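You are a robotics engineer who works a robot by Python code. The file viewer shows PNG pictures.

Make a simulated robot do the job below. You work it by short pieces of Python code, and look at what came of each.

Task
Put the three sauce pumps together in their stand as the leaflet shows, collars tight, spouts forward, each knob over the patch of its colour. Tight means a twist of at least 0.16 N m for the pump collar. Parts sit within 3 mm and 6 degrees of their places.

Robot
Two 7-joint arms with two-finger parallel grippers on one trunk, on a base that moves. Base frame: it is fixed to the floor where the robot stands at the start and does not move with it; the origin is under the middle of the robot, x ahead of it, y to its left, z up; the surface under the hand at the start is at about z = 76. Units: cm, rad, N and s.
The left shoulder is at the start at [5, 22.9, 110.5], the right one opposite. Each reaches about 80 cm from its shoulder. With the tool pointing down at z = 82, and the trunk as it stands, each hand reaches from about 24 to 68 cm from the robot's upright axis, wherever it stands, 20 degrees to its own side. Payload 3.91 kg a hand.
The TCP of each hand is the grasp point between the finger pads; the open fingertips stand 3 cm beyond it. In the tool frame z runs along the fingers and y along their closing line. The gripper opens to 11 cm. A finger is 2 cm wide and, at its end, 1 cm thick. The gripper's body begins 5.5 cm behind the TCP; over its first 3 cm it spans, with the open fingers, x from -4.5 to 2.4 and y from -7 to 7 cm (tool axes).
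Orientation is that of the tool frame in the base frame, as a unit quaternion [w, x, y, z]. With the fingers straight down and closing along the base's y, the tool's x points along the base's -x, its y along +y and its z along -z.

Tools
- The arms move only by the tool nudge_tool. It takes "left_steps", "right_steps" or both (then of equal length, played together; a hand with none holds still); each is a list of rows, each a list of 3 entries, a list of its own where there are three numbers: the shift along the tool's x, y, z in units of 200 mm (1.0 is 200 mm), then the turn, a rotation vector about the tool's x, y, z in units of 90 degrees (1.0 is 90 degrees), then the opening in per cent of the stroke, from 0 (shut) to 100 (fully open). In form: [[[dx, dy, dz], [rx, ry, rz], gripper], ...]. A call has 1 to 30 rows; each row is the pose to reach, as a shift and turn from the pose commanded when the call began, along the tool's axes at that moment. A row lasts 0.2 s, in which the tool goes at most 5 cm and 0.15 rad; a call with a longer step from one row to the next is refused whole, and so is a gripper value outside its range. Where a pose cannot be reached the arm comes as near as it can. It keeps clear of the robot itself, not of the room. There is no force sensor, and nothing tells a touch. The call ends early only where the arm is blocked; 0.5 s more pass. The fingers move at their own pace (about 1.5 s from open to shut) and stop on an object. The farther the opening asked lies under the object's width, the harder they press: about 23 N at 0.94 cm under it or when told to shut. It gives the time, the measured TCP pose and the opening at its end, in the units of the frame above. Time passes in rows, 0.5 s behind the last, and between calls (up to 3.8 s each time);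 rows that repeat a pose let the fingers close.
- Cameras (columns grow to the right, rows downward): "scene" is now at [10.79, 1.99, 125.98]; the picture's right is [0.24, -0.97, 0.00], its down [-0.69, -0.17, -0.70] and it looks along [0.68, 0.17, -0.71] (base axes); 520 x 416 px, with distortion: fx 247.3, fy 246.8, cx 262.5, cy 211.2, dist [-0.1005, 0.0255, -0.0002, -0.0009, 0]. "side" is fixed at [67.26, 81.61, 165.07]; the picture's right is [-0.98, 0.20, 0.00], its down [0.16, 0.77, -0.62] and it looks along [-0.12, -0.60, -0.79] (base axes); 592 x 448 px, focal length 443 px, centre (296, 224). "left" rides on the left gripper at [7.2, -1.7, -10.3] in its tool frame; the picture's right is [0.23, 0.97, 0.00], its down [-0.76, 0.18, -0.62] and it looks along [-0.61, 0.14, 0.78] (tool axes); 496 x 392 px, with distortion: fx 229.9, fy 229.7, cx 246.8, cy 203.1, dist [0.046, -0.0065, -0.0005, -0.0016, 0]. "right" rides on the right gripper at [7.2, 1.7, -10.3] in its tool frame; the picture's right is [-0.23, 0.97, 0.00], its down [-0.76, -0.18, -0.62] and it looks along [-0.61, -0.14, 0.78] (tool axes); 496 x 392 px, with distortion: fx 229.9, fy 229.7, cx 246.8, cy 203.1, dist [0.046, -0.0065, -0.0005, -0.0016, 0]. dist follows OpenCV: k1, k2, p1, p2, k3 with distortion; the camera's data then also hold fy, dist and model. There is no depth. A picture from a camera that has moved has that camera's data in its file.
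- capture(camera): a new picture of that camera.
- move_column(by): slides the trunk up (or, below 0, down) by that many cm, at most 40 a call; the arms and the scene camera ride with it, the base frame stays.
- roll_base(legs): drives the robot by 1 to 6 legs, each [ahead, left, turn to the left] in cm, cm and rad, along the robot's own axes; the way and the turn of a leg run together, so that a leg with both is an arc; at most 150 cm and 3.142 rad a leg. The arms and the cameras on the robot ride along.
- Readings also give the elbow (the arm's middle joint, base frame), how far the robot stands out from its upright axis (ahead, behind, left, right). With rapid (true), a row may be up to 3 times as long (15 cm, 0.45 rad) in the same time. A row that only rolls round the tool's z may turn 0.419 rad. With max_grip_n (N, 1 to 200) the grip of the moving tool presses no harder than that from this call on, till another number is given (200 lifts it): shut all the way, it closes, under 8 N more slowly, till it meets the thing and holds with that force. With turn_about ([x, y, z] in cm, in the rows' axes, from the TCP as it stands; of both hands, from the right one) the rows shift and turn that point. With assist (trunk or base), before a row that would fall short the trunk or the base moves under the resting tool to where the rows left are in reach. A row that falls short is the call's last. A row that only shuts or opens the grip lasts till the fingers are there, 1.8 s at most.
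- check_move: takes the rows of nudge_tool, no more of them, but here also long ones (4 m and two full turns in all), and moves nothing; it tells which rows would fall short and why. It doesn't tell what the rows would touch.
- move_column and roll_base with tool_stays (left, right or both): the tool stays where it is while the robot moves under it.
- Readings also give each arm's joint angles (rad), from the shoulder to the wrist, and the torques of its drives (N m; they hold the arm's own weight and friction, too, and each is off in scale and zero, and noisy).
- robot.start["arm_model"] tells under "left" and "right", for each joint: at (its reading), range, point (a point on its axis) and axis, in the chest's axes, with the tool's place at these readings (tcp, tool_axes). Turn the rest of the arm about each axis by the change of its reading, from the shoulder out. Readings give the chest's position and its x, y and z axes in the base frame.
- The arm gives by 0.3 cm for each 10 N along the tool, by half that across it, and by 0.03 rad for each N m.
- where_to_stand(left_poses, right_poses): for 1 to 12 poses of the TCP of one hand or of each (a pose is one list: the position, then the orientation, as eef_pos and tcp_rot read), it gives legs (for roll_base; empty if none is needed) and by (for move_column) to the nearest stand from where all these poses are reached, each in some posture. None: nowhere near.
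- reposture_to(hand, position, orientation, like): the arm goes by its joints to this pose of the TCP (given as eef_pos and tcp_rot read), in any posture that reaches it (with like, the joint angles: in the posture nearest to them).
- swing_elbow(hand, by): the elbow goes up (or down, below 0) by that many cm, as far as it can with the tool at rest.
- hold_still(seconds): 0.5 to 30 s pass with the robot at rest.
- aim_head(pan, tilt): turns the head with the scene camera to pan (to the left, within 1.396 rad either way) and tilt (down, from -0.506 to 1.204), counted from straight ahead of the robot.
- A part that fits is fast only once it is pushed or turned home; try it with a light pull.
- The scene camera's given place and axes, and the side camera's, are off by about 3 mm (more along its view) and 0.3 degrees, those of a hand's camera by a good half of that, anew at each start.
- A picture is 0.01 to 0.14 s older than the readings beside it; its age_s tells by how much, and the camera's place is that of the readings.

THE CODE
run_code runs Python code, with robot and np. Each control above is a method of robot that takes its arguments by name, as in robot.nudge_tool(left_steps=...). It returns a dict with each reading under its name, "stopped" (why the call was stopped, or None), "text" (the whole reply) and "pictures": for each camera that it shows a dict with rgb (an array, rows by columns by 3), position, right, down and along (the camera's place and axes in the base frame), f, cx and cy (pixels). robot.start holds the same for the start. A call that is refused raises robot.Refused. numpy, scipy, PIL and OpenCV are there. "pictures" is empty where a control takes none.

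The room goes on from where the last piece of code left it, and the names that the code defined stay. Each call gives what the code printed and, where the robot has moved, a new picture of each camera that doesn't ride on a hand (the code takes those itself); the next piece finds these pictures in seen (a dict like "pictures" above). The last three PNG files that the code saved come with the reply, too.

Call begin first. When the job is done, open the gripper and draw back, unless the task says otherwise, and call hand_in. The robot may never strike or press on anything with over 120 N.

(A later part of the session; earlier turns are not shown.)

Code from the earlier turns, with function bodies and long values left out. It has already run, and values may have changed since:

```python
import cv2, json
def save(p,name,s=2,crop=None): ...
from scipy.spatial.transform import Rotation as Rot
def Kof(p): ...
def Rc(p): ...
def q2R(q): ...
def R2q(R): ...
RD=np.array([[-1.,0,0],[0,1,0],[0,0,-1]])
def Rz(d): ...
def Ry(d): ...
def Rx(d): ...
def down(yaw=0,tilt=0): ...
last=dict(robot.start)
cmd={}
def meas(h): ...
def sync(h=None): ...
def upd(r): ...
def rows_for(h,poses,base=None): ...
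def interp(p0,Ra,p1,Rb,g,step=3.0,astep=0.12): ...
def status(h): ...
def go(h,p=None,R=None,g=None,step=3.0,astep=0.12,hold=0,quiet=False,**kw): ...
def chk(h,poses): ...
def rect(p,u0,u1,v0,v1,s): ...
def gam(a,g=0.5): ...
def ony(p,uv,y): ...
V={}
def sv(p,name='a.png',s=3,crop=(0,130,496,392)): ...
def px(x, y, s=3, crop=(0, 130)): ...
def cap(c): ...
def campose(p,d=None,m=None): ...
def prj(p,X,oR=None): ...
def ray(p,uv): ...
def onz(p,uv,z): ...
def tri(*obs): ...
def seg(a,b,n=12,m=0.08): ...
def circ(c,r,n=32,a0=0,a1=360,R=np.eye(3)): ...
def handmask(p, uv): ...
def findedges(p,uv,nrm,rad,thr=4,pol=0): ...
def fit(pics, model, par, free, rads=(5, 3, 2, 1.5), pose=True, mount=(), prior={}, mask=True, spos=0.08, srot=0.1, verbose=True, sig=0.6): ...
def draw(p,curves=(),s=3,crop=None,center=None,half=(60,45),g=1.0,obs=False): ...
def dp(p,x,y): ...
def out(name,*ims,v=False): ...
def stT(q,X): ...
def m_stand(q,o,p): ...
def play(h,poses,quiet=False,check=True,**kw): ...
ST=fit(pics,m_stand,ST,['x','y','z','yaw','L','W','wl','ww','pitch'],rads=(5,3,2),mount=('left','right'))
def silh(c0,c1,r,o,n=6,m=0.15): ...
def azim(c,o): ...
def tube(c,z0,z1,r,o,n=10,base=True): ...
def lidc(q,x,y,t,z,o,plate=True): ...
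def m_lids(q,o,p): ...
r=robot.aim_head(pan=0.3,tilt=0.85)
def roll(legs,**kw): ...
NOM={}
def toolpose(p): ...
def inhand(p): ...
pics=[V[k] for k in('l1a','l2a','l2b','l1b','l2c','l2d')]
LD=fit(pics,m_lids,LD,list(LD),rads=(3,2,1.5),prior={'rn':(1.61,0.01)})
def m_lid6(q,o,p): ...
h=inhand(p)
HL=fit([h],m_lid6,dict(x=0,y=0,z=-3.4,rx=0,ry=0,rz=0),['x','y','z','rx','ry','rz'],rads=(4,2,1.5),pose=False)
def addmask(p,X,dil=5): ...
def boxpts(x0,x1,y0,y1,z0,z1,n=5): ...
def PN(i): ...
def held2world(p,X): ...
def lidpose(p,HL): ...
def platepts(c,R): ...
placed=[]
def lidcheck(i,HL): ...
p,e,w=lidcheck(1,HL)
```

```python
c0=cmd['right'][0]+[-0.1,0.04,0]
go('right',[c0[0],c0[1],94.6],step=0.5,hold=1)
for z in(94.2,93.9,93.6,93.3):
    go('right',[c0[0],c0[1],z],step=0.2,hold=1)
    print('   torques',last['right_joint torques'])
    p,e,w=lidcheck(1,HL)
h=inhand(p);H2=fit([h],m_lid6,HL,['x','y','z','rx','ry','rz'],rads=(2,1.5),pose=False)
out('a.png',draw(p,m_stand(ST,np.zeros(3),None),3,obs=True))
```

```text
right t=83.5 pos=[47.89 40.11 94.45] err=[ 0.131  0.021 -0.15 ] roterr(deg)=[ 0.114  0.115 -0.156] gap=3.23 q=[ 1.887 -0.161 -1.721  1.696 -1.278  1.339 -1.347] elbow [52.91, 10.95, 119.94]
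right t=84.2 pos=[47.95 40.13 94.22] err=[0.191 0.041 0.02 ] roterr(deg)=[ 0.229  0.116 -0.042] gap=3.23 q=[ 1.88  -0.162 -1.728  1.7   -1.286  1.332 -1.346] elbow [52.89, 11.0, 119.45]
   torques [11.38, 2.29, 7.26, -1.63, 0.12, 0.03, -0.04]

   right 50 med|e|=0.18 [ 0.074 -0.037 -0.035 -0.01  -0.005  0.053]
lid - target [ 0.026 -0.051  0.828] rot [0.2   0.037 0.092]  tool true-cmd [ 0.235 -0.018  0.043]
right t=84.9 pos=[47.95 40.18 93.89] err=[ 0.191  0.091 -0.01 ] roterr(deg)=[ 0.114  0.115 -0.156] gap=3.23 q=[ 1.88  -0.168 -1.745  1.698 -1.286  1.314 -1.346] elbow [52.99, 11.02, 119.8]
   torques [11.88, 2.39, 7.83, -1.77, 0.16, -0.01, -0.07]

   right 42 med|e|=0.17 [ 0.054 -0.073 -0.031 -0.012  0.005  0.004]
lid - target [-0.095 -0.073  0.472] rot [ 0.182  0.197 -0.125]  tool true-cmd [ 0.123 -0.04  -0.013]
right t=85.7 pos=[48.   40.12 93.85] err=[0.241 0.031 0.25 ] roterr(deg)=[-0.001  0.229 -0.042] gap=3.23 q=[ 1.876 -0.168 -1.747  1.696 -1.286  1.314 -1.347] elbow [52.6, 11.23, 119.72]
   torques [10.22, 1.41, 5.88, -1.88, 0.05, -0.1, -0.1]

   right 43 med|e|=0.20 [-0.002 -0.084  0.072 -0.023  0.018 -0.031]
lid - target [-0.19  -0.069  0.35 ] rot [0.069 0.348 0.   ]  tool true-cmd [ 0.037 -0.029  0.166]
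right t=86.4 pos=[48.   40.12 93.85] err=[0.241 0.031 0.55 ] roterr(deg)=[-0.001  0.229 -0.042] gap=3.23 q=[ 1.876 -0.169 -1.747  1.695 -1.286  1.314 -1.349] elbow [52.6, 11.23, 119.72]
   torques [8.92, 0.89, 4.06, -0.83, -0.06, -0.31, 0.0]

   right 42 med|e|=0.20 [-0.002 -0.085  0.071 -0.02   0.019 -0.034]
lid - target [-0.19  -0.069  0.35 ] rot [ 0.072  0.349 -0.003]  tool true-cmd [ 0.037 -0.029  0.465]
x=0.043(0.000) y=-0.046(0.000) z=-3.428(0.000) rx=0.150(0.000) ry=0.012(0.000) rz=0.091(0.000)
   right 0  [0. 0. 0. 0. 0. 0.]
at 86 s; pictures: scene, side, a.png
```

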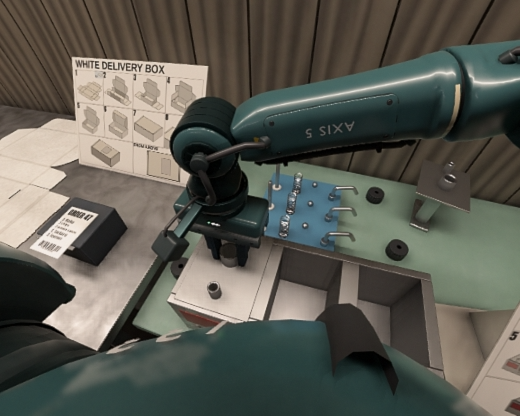

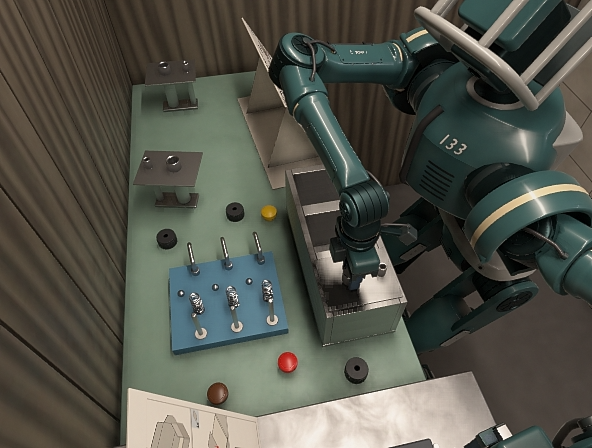

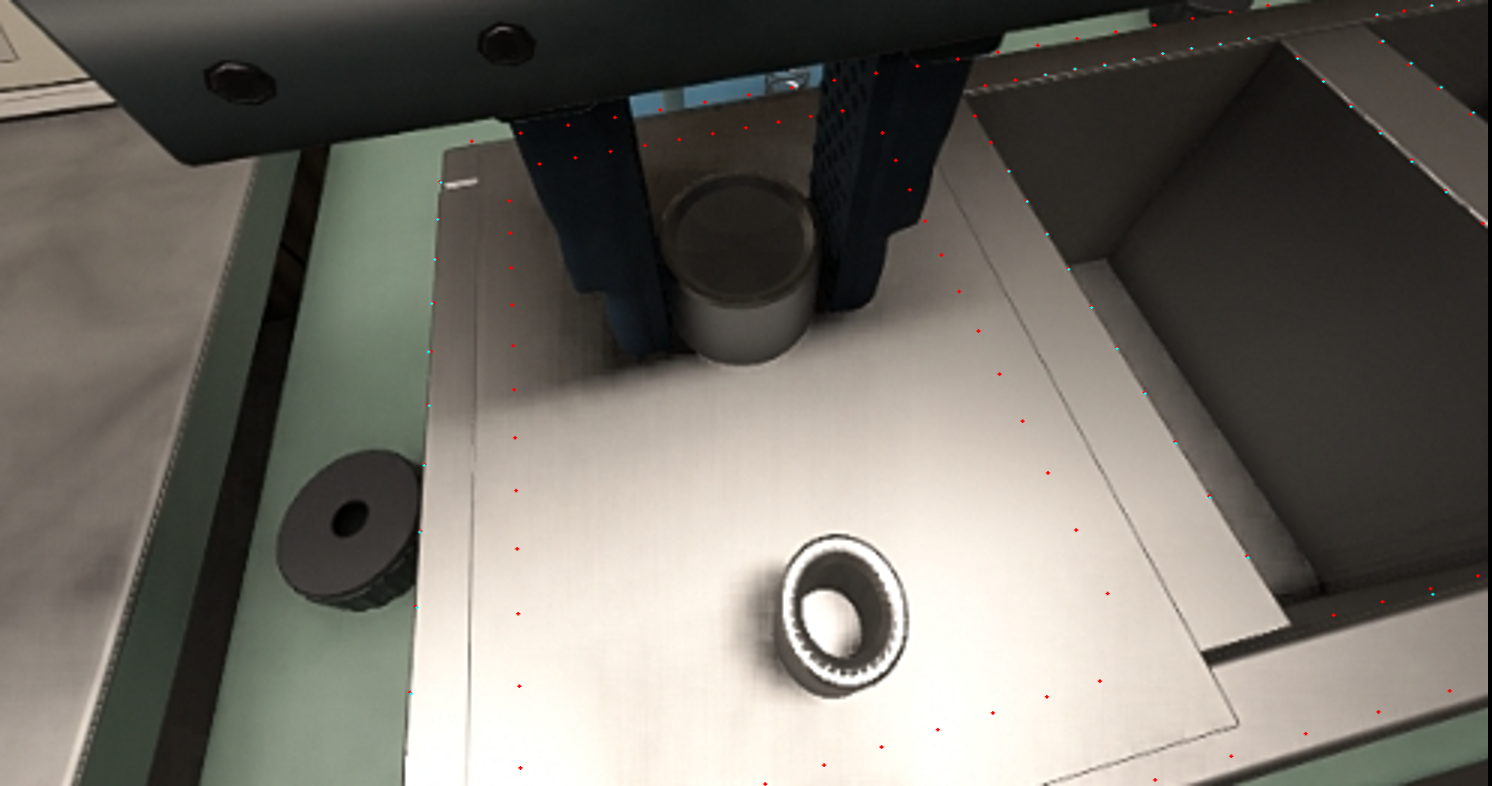

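```python
for z in(93.8,94.2):
    go('right',[c0[0],c0[1],z],step=0.2,hold=1);print('   torques',last['right_joint torques'])
go('right',[c0[0]+0.03,c0[1]+0.04,93.6],step=0.2,hold=1)
go('right',g=55);go('right',hold=1)
go('right',[c0[0],c0[1],102],step=1.5)
go('right',[48,38,104],g=100,hold=3)
V['p1a']=cap('right')
out('a.png',draw(V['p1a'],lidc(LD,*PN(1)[:2],ST['yaw'],90.3,campose(V['p1a'])[0]),3))
```

```text
right t=87.3 pos=[48.   40.12 93.85] err=[0.241 0.031 0.05 ] roterr(deg)=[-0.001  0.229 -0.042] gap=3.23 q=[ 1.876 -0.168 -1.745  1.696 -1.286  1.314 -1.347] elbow [52.79, 11.06, 119.81]
   torques [10.84, 2.04, 6.51, -1.73, 0.0, -0.07, -0.07]
right t=88.0 pos=[47.96 40.04 94.29] err=[ 0.201 -0.049  0.09 ] roterr(deg)=[ 0.229  0.116 -0.042] gap=3.23 q=[ 1.883 -0.166 -1.738  1.696 -1.281  1.321 -1.347] elbow [52.93, 11.14, 120.0]
   torques [11.77, 2.99, 7.54, -2.06, 0.14, -0.06, -0.08]
right t=89.1 pos=[47.87 40.13 93.8 ] err=[0.081 0.001 0.2  ] roterr(deg)=[-0.001  0.229 -0.156] gap=3.23 q=[ 1.874 -0.169 -1.745  1.695 -1.288  1.316 -1.347] elbow [52.74, 11.56, 120.03]
right t=89.9 pos=[47.83 40.08 93.71] err=[ 0.041 -0.049  0.11 ] roterr(deg)=[ 0.116 -0.229 -0.042] gap=6.01 q=[ 1.876 -0.169 -1.749  1.7   -1.297  1.309 -1.339] elbow [52.74, 11.56, 120.03]
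right t=90.4 pos=[47.82 40.07 93.71] err=[ 0.031 -0.059  0.11 ] roterr(deg)=[ 0.116 -0.229 -0.042] gap=6.01 q=[ 1.876 -0.169 -1.749  1.702 -1.297  1.309 -1.339] elbow [52.74, 11.56, 120.03]
right t=92.1 pos=[ 47.91  40.18 102.11] err=[0.151 0.091 0.11 ] roterr(deg)=[ 0.116 -0.229 -0.042] gap=6.01 q=[ 1.988 -0.138 -1.588  1.649 -1.168  1.464 -1.386] elbow [51.78, 10.21, 123.47]
right t=93.0 pos=[ 48.18  38.04 104.13] err=[0.18 0.04 0.13] roterr(deg)=[ 0.116 -0.229 -0.042] gap=10.97 q=[ 2.012 -0.065 -1.553  1.698 -1.14   1.501 -1.396] elbow [51.82, 8.15, 124.41]
at 93 s; pictures: scene, side, a.png
```

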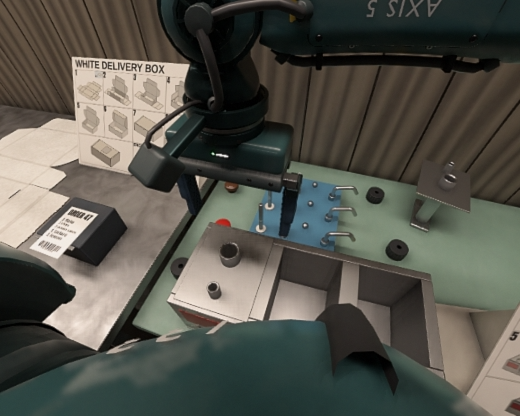

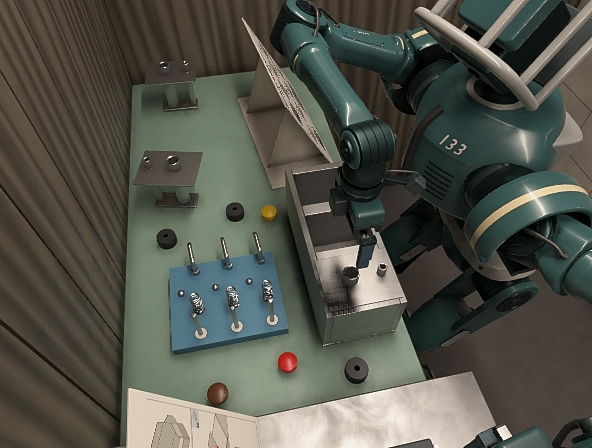

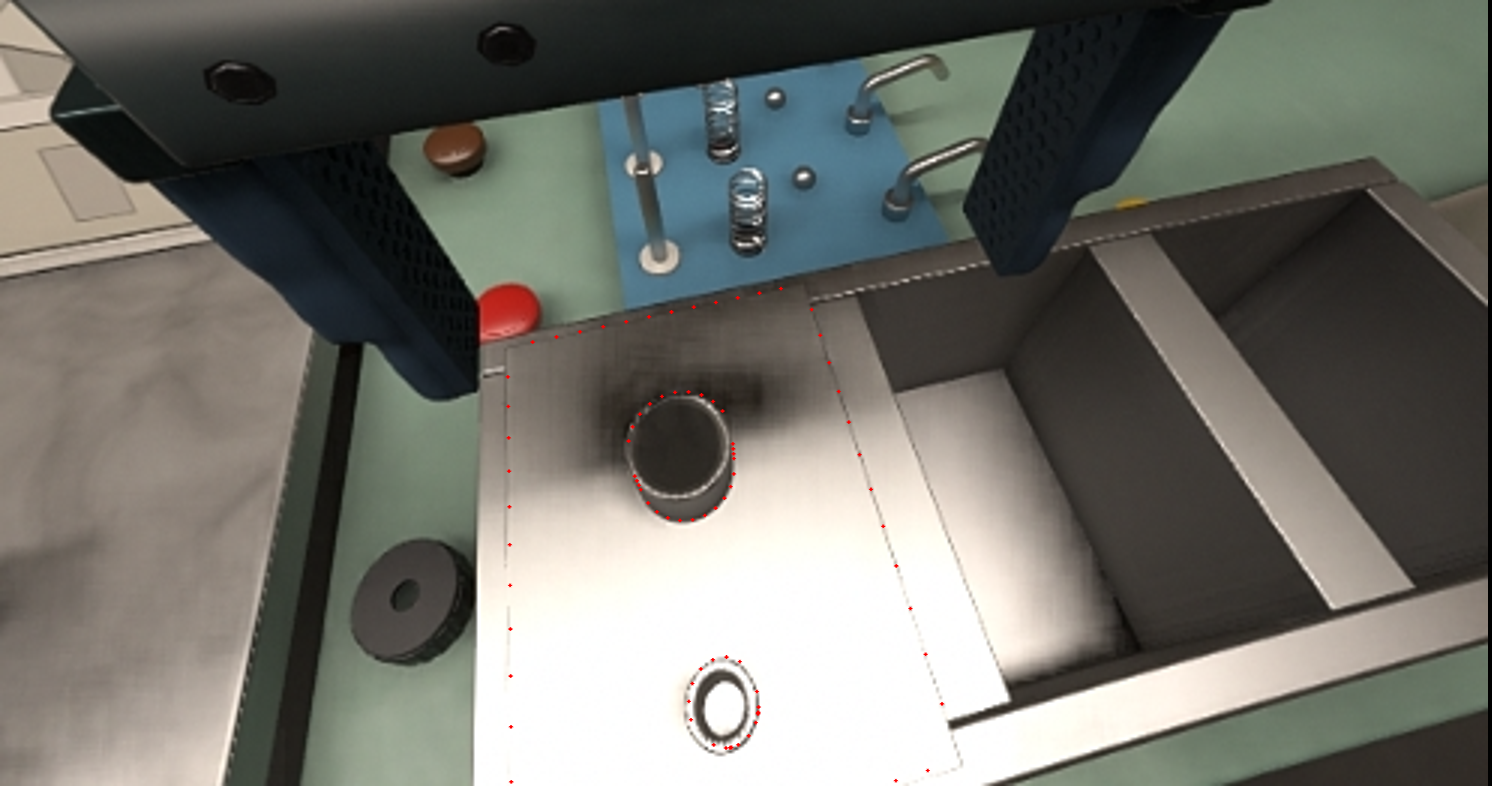

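```python
placed=[1]
go('right',[62,25,108],down(-20,0),g=55)
roll([[2.5,-15,0]])
go('right',[72,2,104],down(-110,0))
go('right',[80.4,0.32,101],down(-194.15,0))
go('right',[80.4,0.32,96],step=1.5,hold=1)
p=cap('right');p['lids']=(1,)
q=fit([p],m_lids,LD,['x1','y1','t1'],rads=(3,2),pose=False)
print(q['x1']-toolpose(p)[0][0],q['y1']-toolpose(p)[0][1])
out('a.png',draw(p,m_lids(q,campose(p)[0],p),3))
```

```text
right t=94.9 pos=[ 62.03  24.99 108.04] err=[ 0.03 -0.01  0.04] roterr(deg)=[-0.093  0.133 -0.282] gap=6.05 q=[ 2.025  0.288 -1.648  1.545 -1.134  1.641 -1.531] elbow [51.19, -2.98, 124.08]
base [21.46, 12.12, 0.002] stopped None stands out [48.1, 29.5, 62.1, 35.6]
right t=100.3 pos=[ 72.08   1.95 103.84] err=[ 0.08 -0.05 -0.16] roterr(deg)=[-0.131  0.188 -0.204] gap=6.05 q=[ 2.047  0.393 -1.908  1.415 -1.114  1.515 -0.283] elbow [53.01, -21.05, 123.79]
right t=103.3 pos=[ 80.47   0.33 100.84] err=[ 0.07  0.01 -0.16] roterr(deg)=[-0.227  0.028 -0.214] gap=6.05 q=[ 1.97   0.208 -2.096  0.96  -1.002  1.471  0.869] elbow [55.36, -15.68, 121.94]
right t=104.6 pos=[80.44  0.27 95.87] err=[ 0.04 -0.05 -0.13] roterr(deg)=[-0.228  0.028 -0.1  ] gap=6.05 q=[ 1.899  0.22  -2.115  1.009 -1.042  1.375  0.895] elbow [55.95, -15.97, 119.88]
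x1=80.415(0.012) y1=0.293(0.013) t1=165.694(0.154)
   right 67 med|e|=0.21 [0. 0. 0. 0. 0. 0.]
0.23158767849047024 0.10177157157758321
at 105 s; pictures: scene, side, a.png
```

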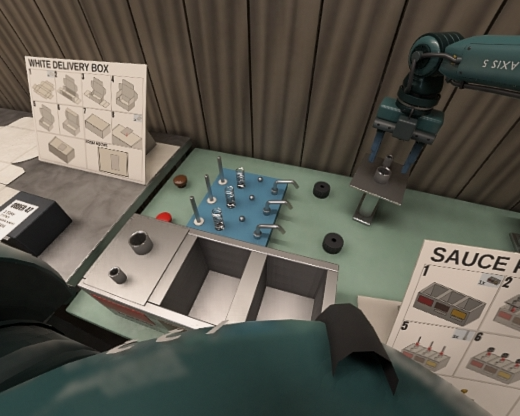

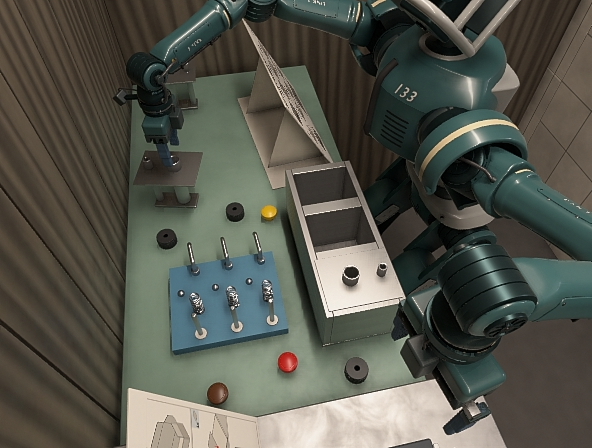

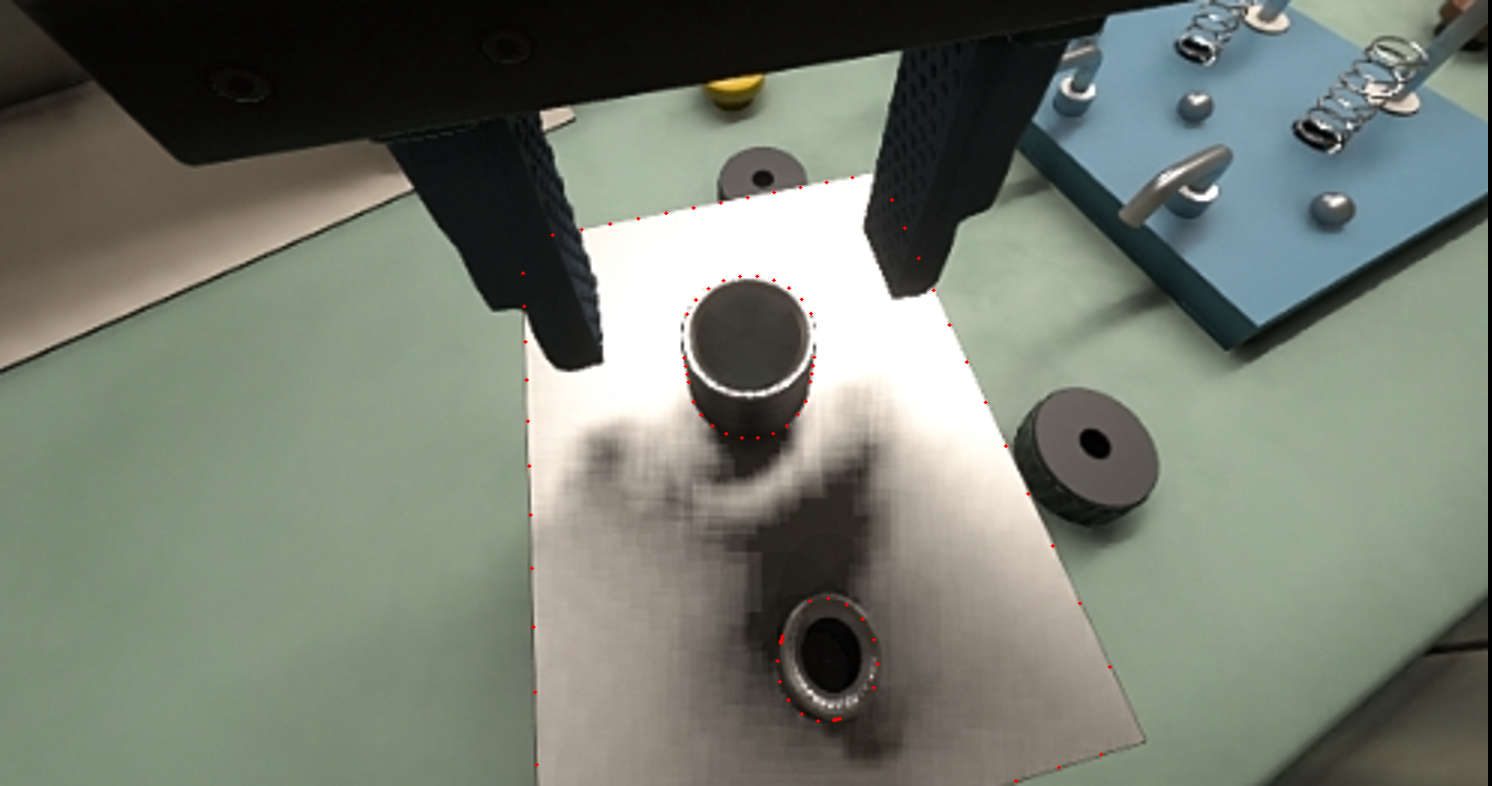

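```python
V['l1c']=p
for k,p in V.items():
    if 'meas' in p:
        c=p['cam'];s_=1 if c=='right' else -1
        t=np.array([7.2,1.7*s_,-10.3])
        pm,Rm=p['meas'];pc,Rcm=p['cmd']
        Rt=Rc(p)@NOM[c][1].T
        print(k,c,'yaw%5d'%np.degrees(np.arctan2(-Rm[1,0],-Rm[0,0])),'cam-meas',p['position']-pm-Rm@t,'cam-cmd',p['position']-pc-Rcm@t,'rot cam-meas',np.degrees(Rot.from_matrix(Rt@Rm.T).as_rotvec()),'d',p.get('d',np.zeros(6))[:3])
```

```text
s2 left yaw  -29 cam-meas [ 0.193 -0.013  0.24 ] cam-cmd [0.125 0.002 0.16 ] rot cam-meas [-0.032 -0.013 -0.013] d [-0.054 -0.011 -0.107]
s3 left yaw  -56 cam-meas [-0.054 -0.09  -0.099] cam-cmd [-0.78   3.306 -0.07 ] rot cam-meas [ 0.035 -0.078 -0.068] d [ 0.054 -0.019  0.175]
s4 left yaw   20 cam-meas [ 0.045 -0.048  0.056] cam-cmd [-0.026  0.14   0.03 ] rot cam-meas [-0.099 -0.107  0.06 ] d [0.023 0.044 0.   ]
s5 left yaw   75 cam-meas [ 0.083 -0.089 -0.062] cam-cmd [-0.039 -0.035 -0.01 ] rot cam-meas [-0.121  0.068  0.038] d [-0.006  0.035 -0.066]
s6 left yaw    9 cam-meas [-0.003 -0.153  0.036] cam-cmd [-0.065  0.104 -0.01 ] rot cam-meas [ 0.035 -0.019 -0.017] d [-0.03   0.008  0.012]
s7 right yaw    0 cam-meas [-0.093 -0.024  0.08 ] cam-cmd [-0.02 -0.    0.06] rot cam-meas [-0.095 -0.051 -0.015] d [-0.007 -0.013 -0.03 ]
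s8 right yaw   60 cam-meas [-0.14  -0.022 -0.074] cam-cmd [ 0.022 -0.115 -0.01 ] rot cam-meas [ 0.055 -0.103  0.026] d [ 0.041 -0.007  0.059]
s9 right yaw  -69 cam-meas [-0.037 -0.067  0.013] cam-cmd [ 0.185 -0.067 -0.03 ] rot cam-meas [ 0.031  0.04  -0.179] d [0.009 0.027 0.005]
s10 right yaw -169 cam-meas [ 0.051  0.028 -0.018] cam-cmd [ 0.194 -0.136 -0.13 ] rot cam-meas [ 0.006  0.045 -0.215] d [-0.017 -0.014 -0.01 ]
l2b right yaw  -60 cam-meas [-0.288  0.012  0.039] cam-cmd [-0.082 -0.085  0.06 ] rot cam-meas [-0.022  0.023 -0.007] d [ 0.097 -0.003 -0.035]
l1b right yaw   29 cam-meas [-0.157 -0.127 -0.   ] cam-cmd [ 0.005 -0.182 -0.05 ] rot cam-meas [-0.029 -0.006  0.057] d [-0.077  0.044 -0.031]
l2c right yaw   14 cam-meas [-0.143 -0.173 -0.095] cam-cmd [-0.034 -0.223 -0.1  ] rot cam-meas [0.015 0.066 0.107] d [-0.06   0.06   0.068]
l2d right yaw   14 cam-meas [-0.206 -0.145  0.058] cam-cmd [-0.014 -0.153  0.03 ] rot cam-meas [ 0.083 -0.011  0.091] d [-0.031 -0.05  -0.02 ]
l2e right yaw   14 cam-meas [-0.185 -0.142  0.073] cam-cmd [-0.024 -0.133  0.06 ] rot cam-meas [0.063 0.059 0.108] d [0. 0. 0.]
l2f right yaw   14 cam-meas [-0.125 -0.11  -0.002] cam-cmd [-0.024 -0.053 -0.02 ] rot cam-meas [0.052 0.092 0.028] d [0. 0. 0.]
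p1a right yaw    0 cam-meas [-0.166 -0.062  0.086] cam-cmd [-0.025 -0.037  0.19 ] rot cam-meas [ 0.045  0.034 -0.022] d [0. 0. 0.]
l1c right yaw  165 cam-meas [-0.105 -0.081  0.04 ] cam-cmd [-0.066 -0.101 -0.08 ] rot cam-meas [ 0.121  0.078 -0.101] d [0. 0. 0.]
at 105 s; pictures: none, as the robot has not moved
```

```python
NOM['right']=(np.array([7.2,1.7,-10.3]),NOM['right'][1]);NOM['left']=(np.array([7.2,-1.7,-10.3]),NOM['left'][1])
p=V['l1c'];d=np.array([q['x1'],q['y1']])-toolpose(p)[0][:2];print(d)
c0=cmd['right'][0].copy();c0[:2]+=d
def inhand(p):
    t,Q=NOM[p['cam']];q={k:v for k,v in p.items() if k not in('d','_obs','mask')}
    R=RD@Q;q['position']=RD@t;q['right'],q['down'],q['along']=R.T
    return q
def lidpick(c0):
    go('right',[c0[0],c0[1],92.0],step=1.0,hold=1)
    go('right',g=0);go('right',hold=1,quiet=True)
    go('right',[c0[0],c0[1],94],step=0.5,quiet=True)
    go('right',[c0[0],c0[1],109],step=1.5)
lidpick(c0)
go('right',[72,8,110],down(-100,0),step=2,astep=0.1)
go('right',[60,22,110],down(0.5,0),step=2,astep=0.1)
p=cap('right');h=inhand(p)
HL=fit([h],m_lid6,dict(x=0,y=0,z=-3.4,rx=0,ry=0,rz=0),['x','y','z','rx','ry','rz'],rads=(4,2,1.5),pose=False)
out('a.png',draw(h,m_lid6(HL,campose(h)[0],h),3))
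```

```text
[0.088 0.071]
right t=106.0 pos=[80.42  0.5  91.89] err=[-0.068  0.109 -0.11 ] roterr(deg)=[-0.228  0.028 -0.1  ] gap=6.05 q=[ 1.834  0.216 -2.133  1.012 -1.073  1.309  0.904] elbow [56.28, -16.14, 117.95]
right t=106.8 pos=[80.44  0.51 91.89] err=[-0.048  0.119 -0.11 ] roterr(deg)=[-0.114  0.014 -0.1  ] gap=3.22 q=[ 1.834  0.216 -2.131  1.012 -1.073  1.309  0.904] elbow [56.28, -16.14, 117.95]
right t=110.9 pos=[ 80.56   0.42 108.81] err=[ 0.072  0.029 -0.19 ] roterr(deg)=[ 0.028  0.228 -0.1  ] gap=3.22 q=[ 2.046  0.155 -2.032  0.803 -0.979  1.646  0.808] elbow [54.32, -13.94, 124.62]
right t=114.8 pos=[ 71.99   7.96 109.85] err=[-0.01 -0.04 -0.15] roterr(deg)=[ 0.323 -0.028  0.022] gap=3.22 q=[ 2.086  0.213 -1.801  1.211 -1.063  1.642 -0.435] elbow [53.6, -15.81, 125.7]
right t=118.8 pos=[ 60.09  21.97 109.91] err=[ 0.09 -0.03 -0.09] roterr(deg)=[0.229 0.116 0.188] gap=3.22 q=[ 2.018 -0.058 -1.515  1.332 -1.14   1.695 -1.719] elbow [54.2, -7.1, 124.15]
x=0.010(0.008) y=-0.004(0.013) z=-3.365(0.028) rx=0.766(0.248) ry=0.037(0.314) rz=0.218(0.133)
   right 56 med|e|=0.23 [0. 0. 0. 0. 0. 0.]
at 119 s; pictures: scene, side, a.png
```

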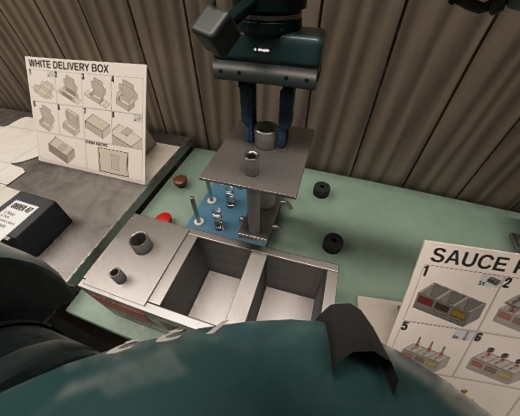

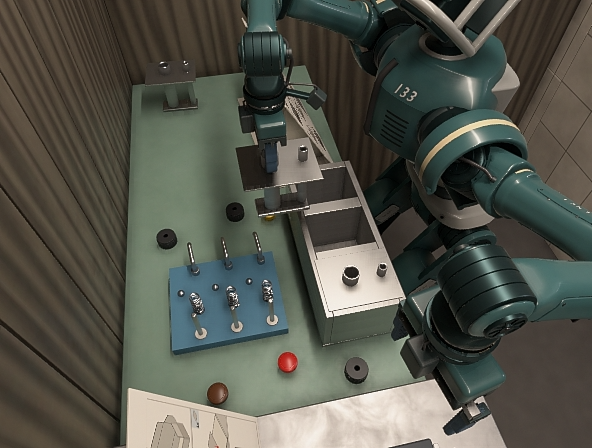

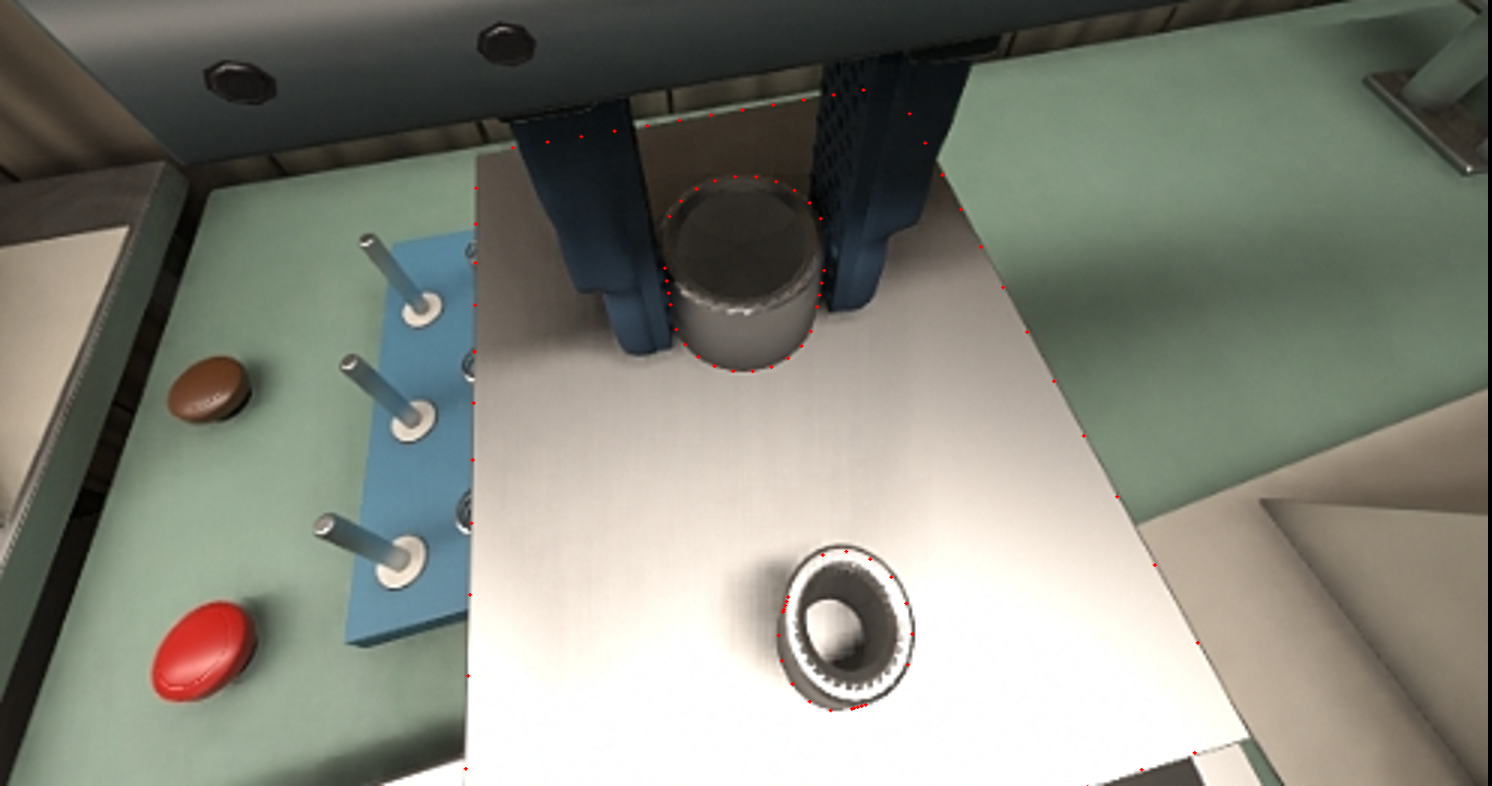

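```python
def lidplace1(i,HL):
    t=PN(i)[:2]-[HL['x'],HL['y']];R=down(ST['yaw']-HL['rz'],0)
    go('right',[*t,110],R,step=2)
    es=[]
    for z in(104,100,97,95.5):
        go('right',[*t,z],step=1.5,hold=1,quiet=True)
        p=cap('right');c,Rl=lidpose(p,HL);es.append(c-PN(i));print(z,es[-1],np.degrees(Rot.from_matrix(Rl@Rz(-ST['yaw'])).as_rotvec()))
    p,e,w=lidcheck(i,HL)
    out('a.png',draw(p,m_stand(ST,np.zeros(3),None),3,obs=True))
    return np.mean(es,0),e
e1,e2=lidplace1(0,HL)
```

```text
right t=120.8 pos=[ 48.11  27.32 109.98] err=[-0.005  0.017 -0.02 ] roterr(deg)=[0.114 0.115 0.269] gap=3.22 q=[ 2.112 -0.211 -1.436  1.492 -1.044  1.616 -1.396] elbow [51.83, -2.24, 126.58]
104 [-0.138 -0.104 10.567] [0.801 0.272 0.097]
100 [-0.022 -0.037  6.384] [0.883 0.203 0.076]
97 [ 0.013 -0.081  3.548] [0.81  0.184 0.101]
95.5 [-0.137  0.003  2.022] [0.886 0.138 0.068]

   right 46 med|e|=0.20 [ 0.018 -0.047 -0.011  0.005  0.019  0.02 ]
lid - target [-0.12  -0.044  2.011] rot [0.891 0.157 0.089]  tool true-cmd [-0.114 -0.051 -0.136]
at 125 s; pictures: scene, side, a.png
```

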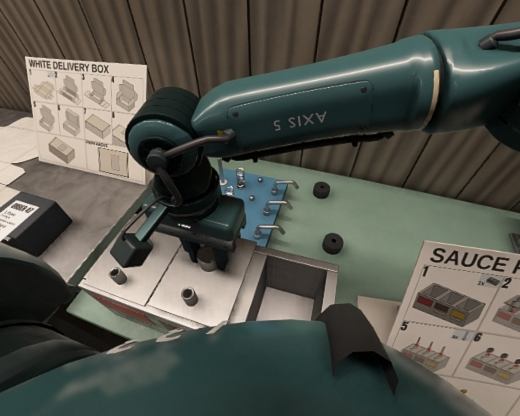

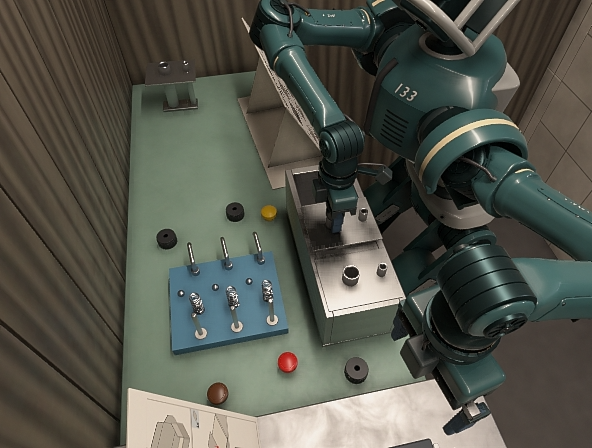

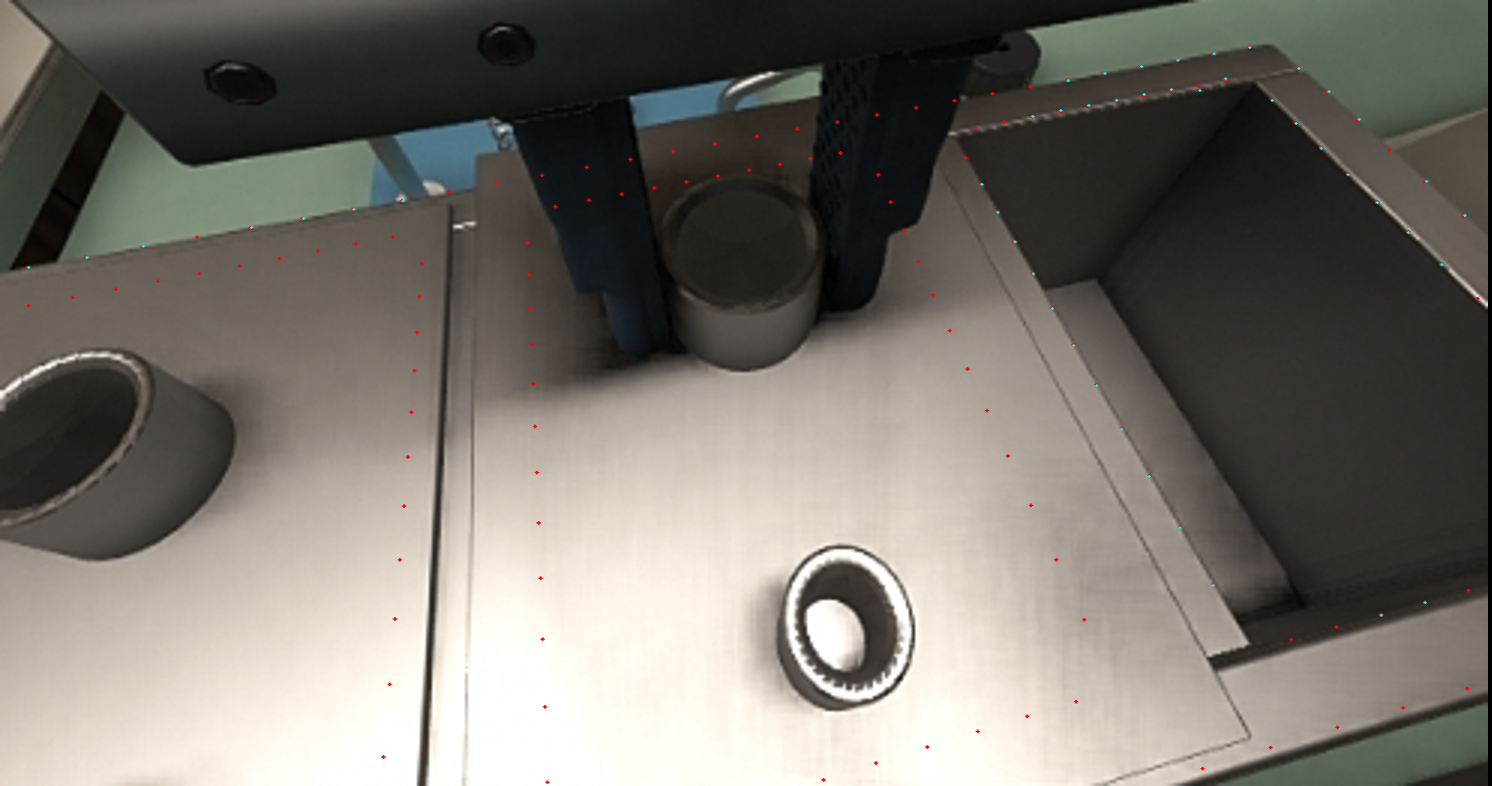

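```python
def lidplace2(dxy):
    c0=cmd['right'][0].copy();c0[:2]+=dxy
    go('right',[c0[0],c0[1],94.4],step=0.5,hold=1,quiet=True);print('   torques',last['right_joint torques'])
    for z in(93.9,93.5):
        go('right',[c0[0],c0[1],z],step=0.2,hold=1);print('   torques',last['right_joint torques'])
    go('right',[c0[0],c0[1],93.7],step=0.2,hold=1,quiet=True)
    go('right',g=55,quiet=True);go('right',hold=1,quiet=True)
    go('right',[c0[0],c0[1],102],step=1.5)
lidplace2([0.02,0.05])
placed=[1,0]
go('right',[50,24,104],down(-90,0),g=100)
V['p0a']=cap('right')
go('right',[49,25,104],down(-180,0),g=100)
V['p0b']=cap('right')
def allp(p): return m_stand(ST,np.zeros(3),None)[:4]+sum([lidc(LD,*PN(i)[:2],ST['yaw'],90.3,campose(p)[0]) for i in placed],[])
out('a.png',draw(V['p0a'],allp(V['p0a']),3),draw(V['p0b'],allp(V['p0b']),3),v=True)
```

```text
torques [10.69, 2.43, 7.52, -1.83, 0.04, -0.18, -0.04]
right t=126.4 pos=[48.3  27.39 93.8 ] err=[ 0.165  0.037 -0.1  ] roterr(deg)=[0.114 0.115 0.154] gap=3.22 q=[ 1.88  -0.255 -1.726  1.66  -1.283  1.318 -1.295] elbow [54.67, -1.39, 119.67]
   torques [10.71, 2.32, 7.37, -2.14, 0.05, -0.16, -0.09]
right t=127.1 pos=[48.07 27.42 93.69] err=[-0.065  0.067  0.19 ] roterr(deg)=[-0.001  0.229  0.154] gap=3.22 q=[ 1.876 -0.257 -1.728  1.656 -1.283  1.318 -1.295] elbow [54.46, -1.17, 119.49]
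   torques [9.81, 1.98, 5.62, -1.17, -0.06, -0.22, 0.03]
right t=130.7 pos=[ 48.19  27.34 102.02] err=[ 0.055 -0.013  0.02 ] roterr(deg)=[-0.001  0.229  0.04 ] gap=6.02 q=[ 2.011 -0.222 -1.576  1.607 -1.141  1.456 -1.344] elbow [53.44, -2.16, 123.58]
right t=133.8 pos=[ 49.93  24.08 103.78] err=[-0.07  0.08 -0.22] roterr(deg)=[ 0.243 -0.081 -0.162] gap=11.02 q=[ 2.236 -0.113 -1.731  1.679 -0.918  1.304  0.082] elbow [50.78, -5.8, 129.39]
right t=137.0 pos=[ 49.07  25.07 103.98] err=[ 0.07  0.07 -0.02] roterr(deg)=[ 0.229 -0.344 -0.344] gap=11.02 q=[ 2.543 -0.23  -1.95   1.662 -0.538  1.094  1.426] elbow [43.69, -2.02, 135.15]
at 137 s; pictures: scene, side, a.png
```

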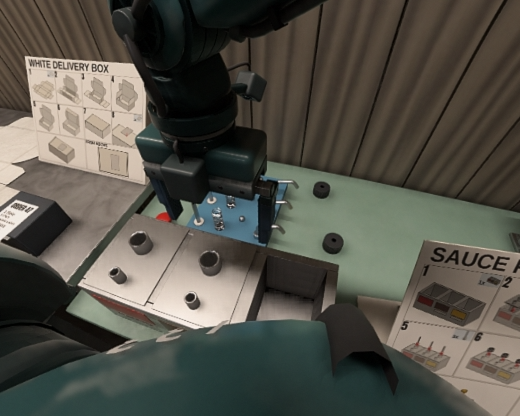

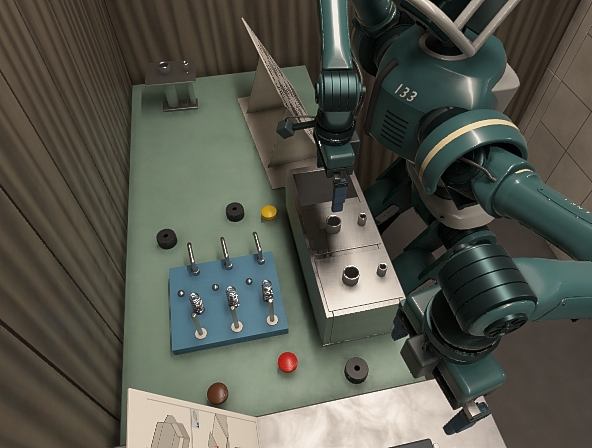

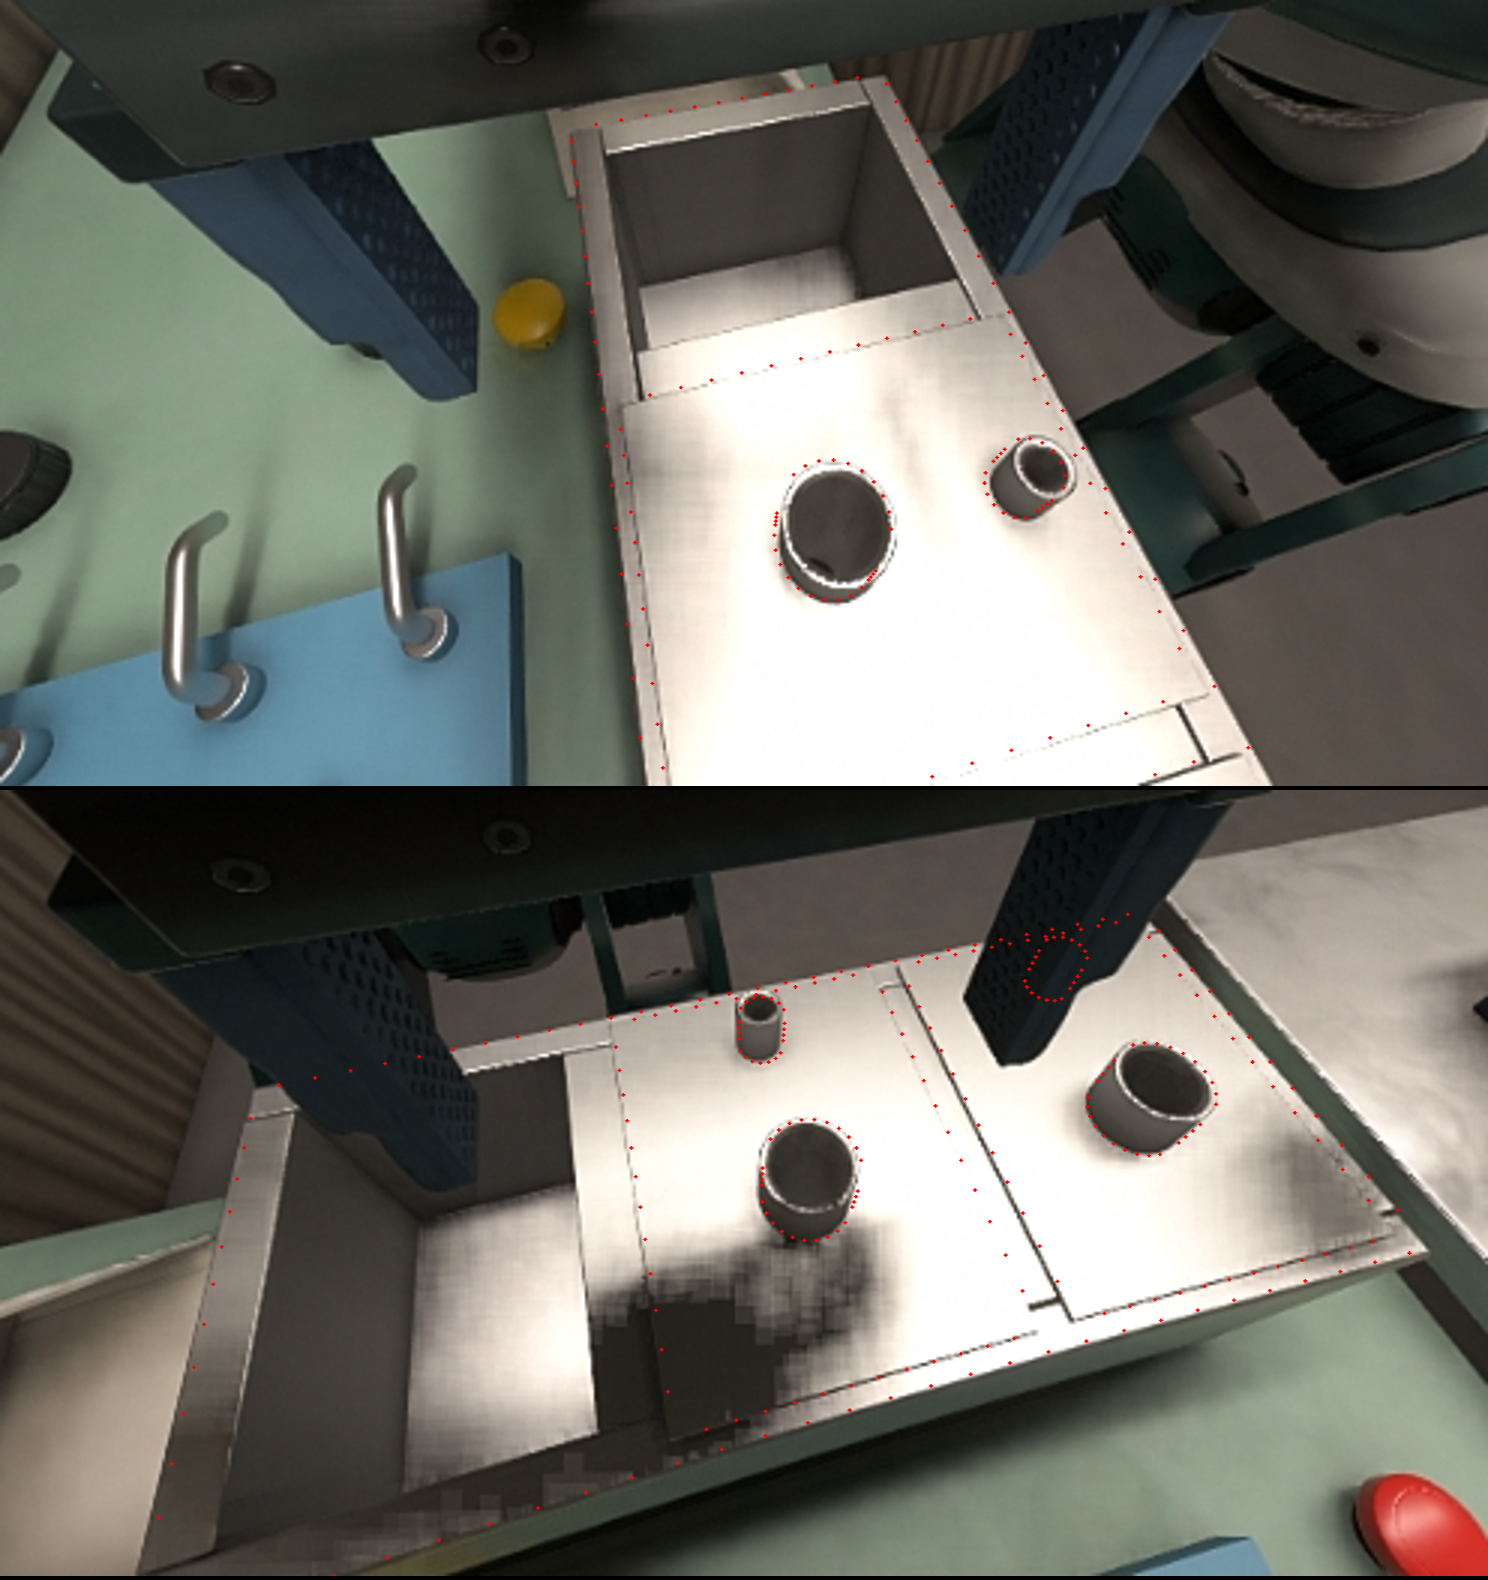

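```python
go('right',[62,15,110],down(-90,0),g=55)
go('right',[68,5,110],down(-10,0))
roll([[0.5,-12,0],[0,0,0.17]])
print(status('right'))
go('right',[76,-25,108],down(-3,0))
go('right',[81.7,-41.0,103],down(-3,0))
print(last['stands out'])
p=cap('right');p['lids']=(3,)
q=fit([p],m_lids,LD,['x3','y3','t3'],rads=(6,3,2),pose=False)
out('a.png',draw(p,m_lids(q,campose(p)[0],p),3))
```

```text
right t=140.4 pos=[ 61.93  15.09 110.05] err=[-0.07  0.09  0.05] roterr(deg)=[-0.     0.162  0.243] gap=6.06 q=[ 2.206  0.134 -1.78   1.484 -0.932  1.534 -0.305] elbow [51.45, -12.96, 128.86]
right t=143.2 pos=[ 68.01   5.03 109.95] err=[ 0.01  0.03 -0.05] roterr(deg)=[-0.208  0.248  0.016] gap=6.06 q=[ 2.03   0.375 -1.641  1.457 -1.157  1.719 -1.868] elbow [53.13, -20.64, 123.87]
base [21.64, -0.3, 0.176] stopped None stands out [51.3, 29.5, 62.1, 38.6]
right t=145.8 pos=[ 69.01   1.05 109.98] err=[0. 0. 0.] roterr(deg)=[0. 0. 0.] gap=6.06 q=[ 2.03   0.374 -1.642  1.459 -1.155  1.719 -1.864]
right t=148.3 pos=[ 76.06 -25.18 107.84] err=[ 0.06 -0.18 -0.16] roterr(deg)=[0.232 0.109 0.25 ] gap=6.06 q=[ 2.021  0.939 -1.719  1.452 -1.326  1.815 -2.398] elbow [52.66, -42.22, 118.92]
right t=149.9 pos=[ 81.75 -41.12 103.08] err=[ 0.05 -0.12  0.08] roterr(deg)=[0.118 0.112 0.365] gap=6.06 q=[ 1.913  0.997 -1.773  0.979 -1.461  1.747 -2.95 ] elbow [52.46, -43.54, 116.63]
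[56.7, 29.5, 62.1, 56.6]
x3=81.824(0.010) y3=-40.918(0.014) t3=-2.979(0.168)
   right 85 med|e|=0.23 [0. 0. 0. 0. 0. 0.]
at 150 s; pictures: scene, side, a.png
```

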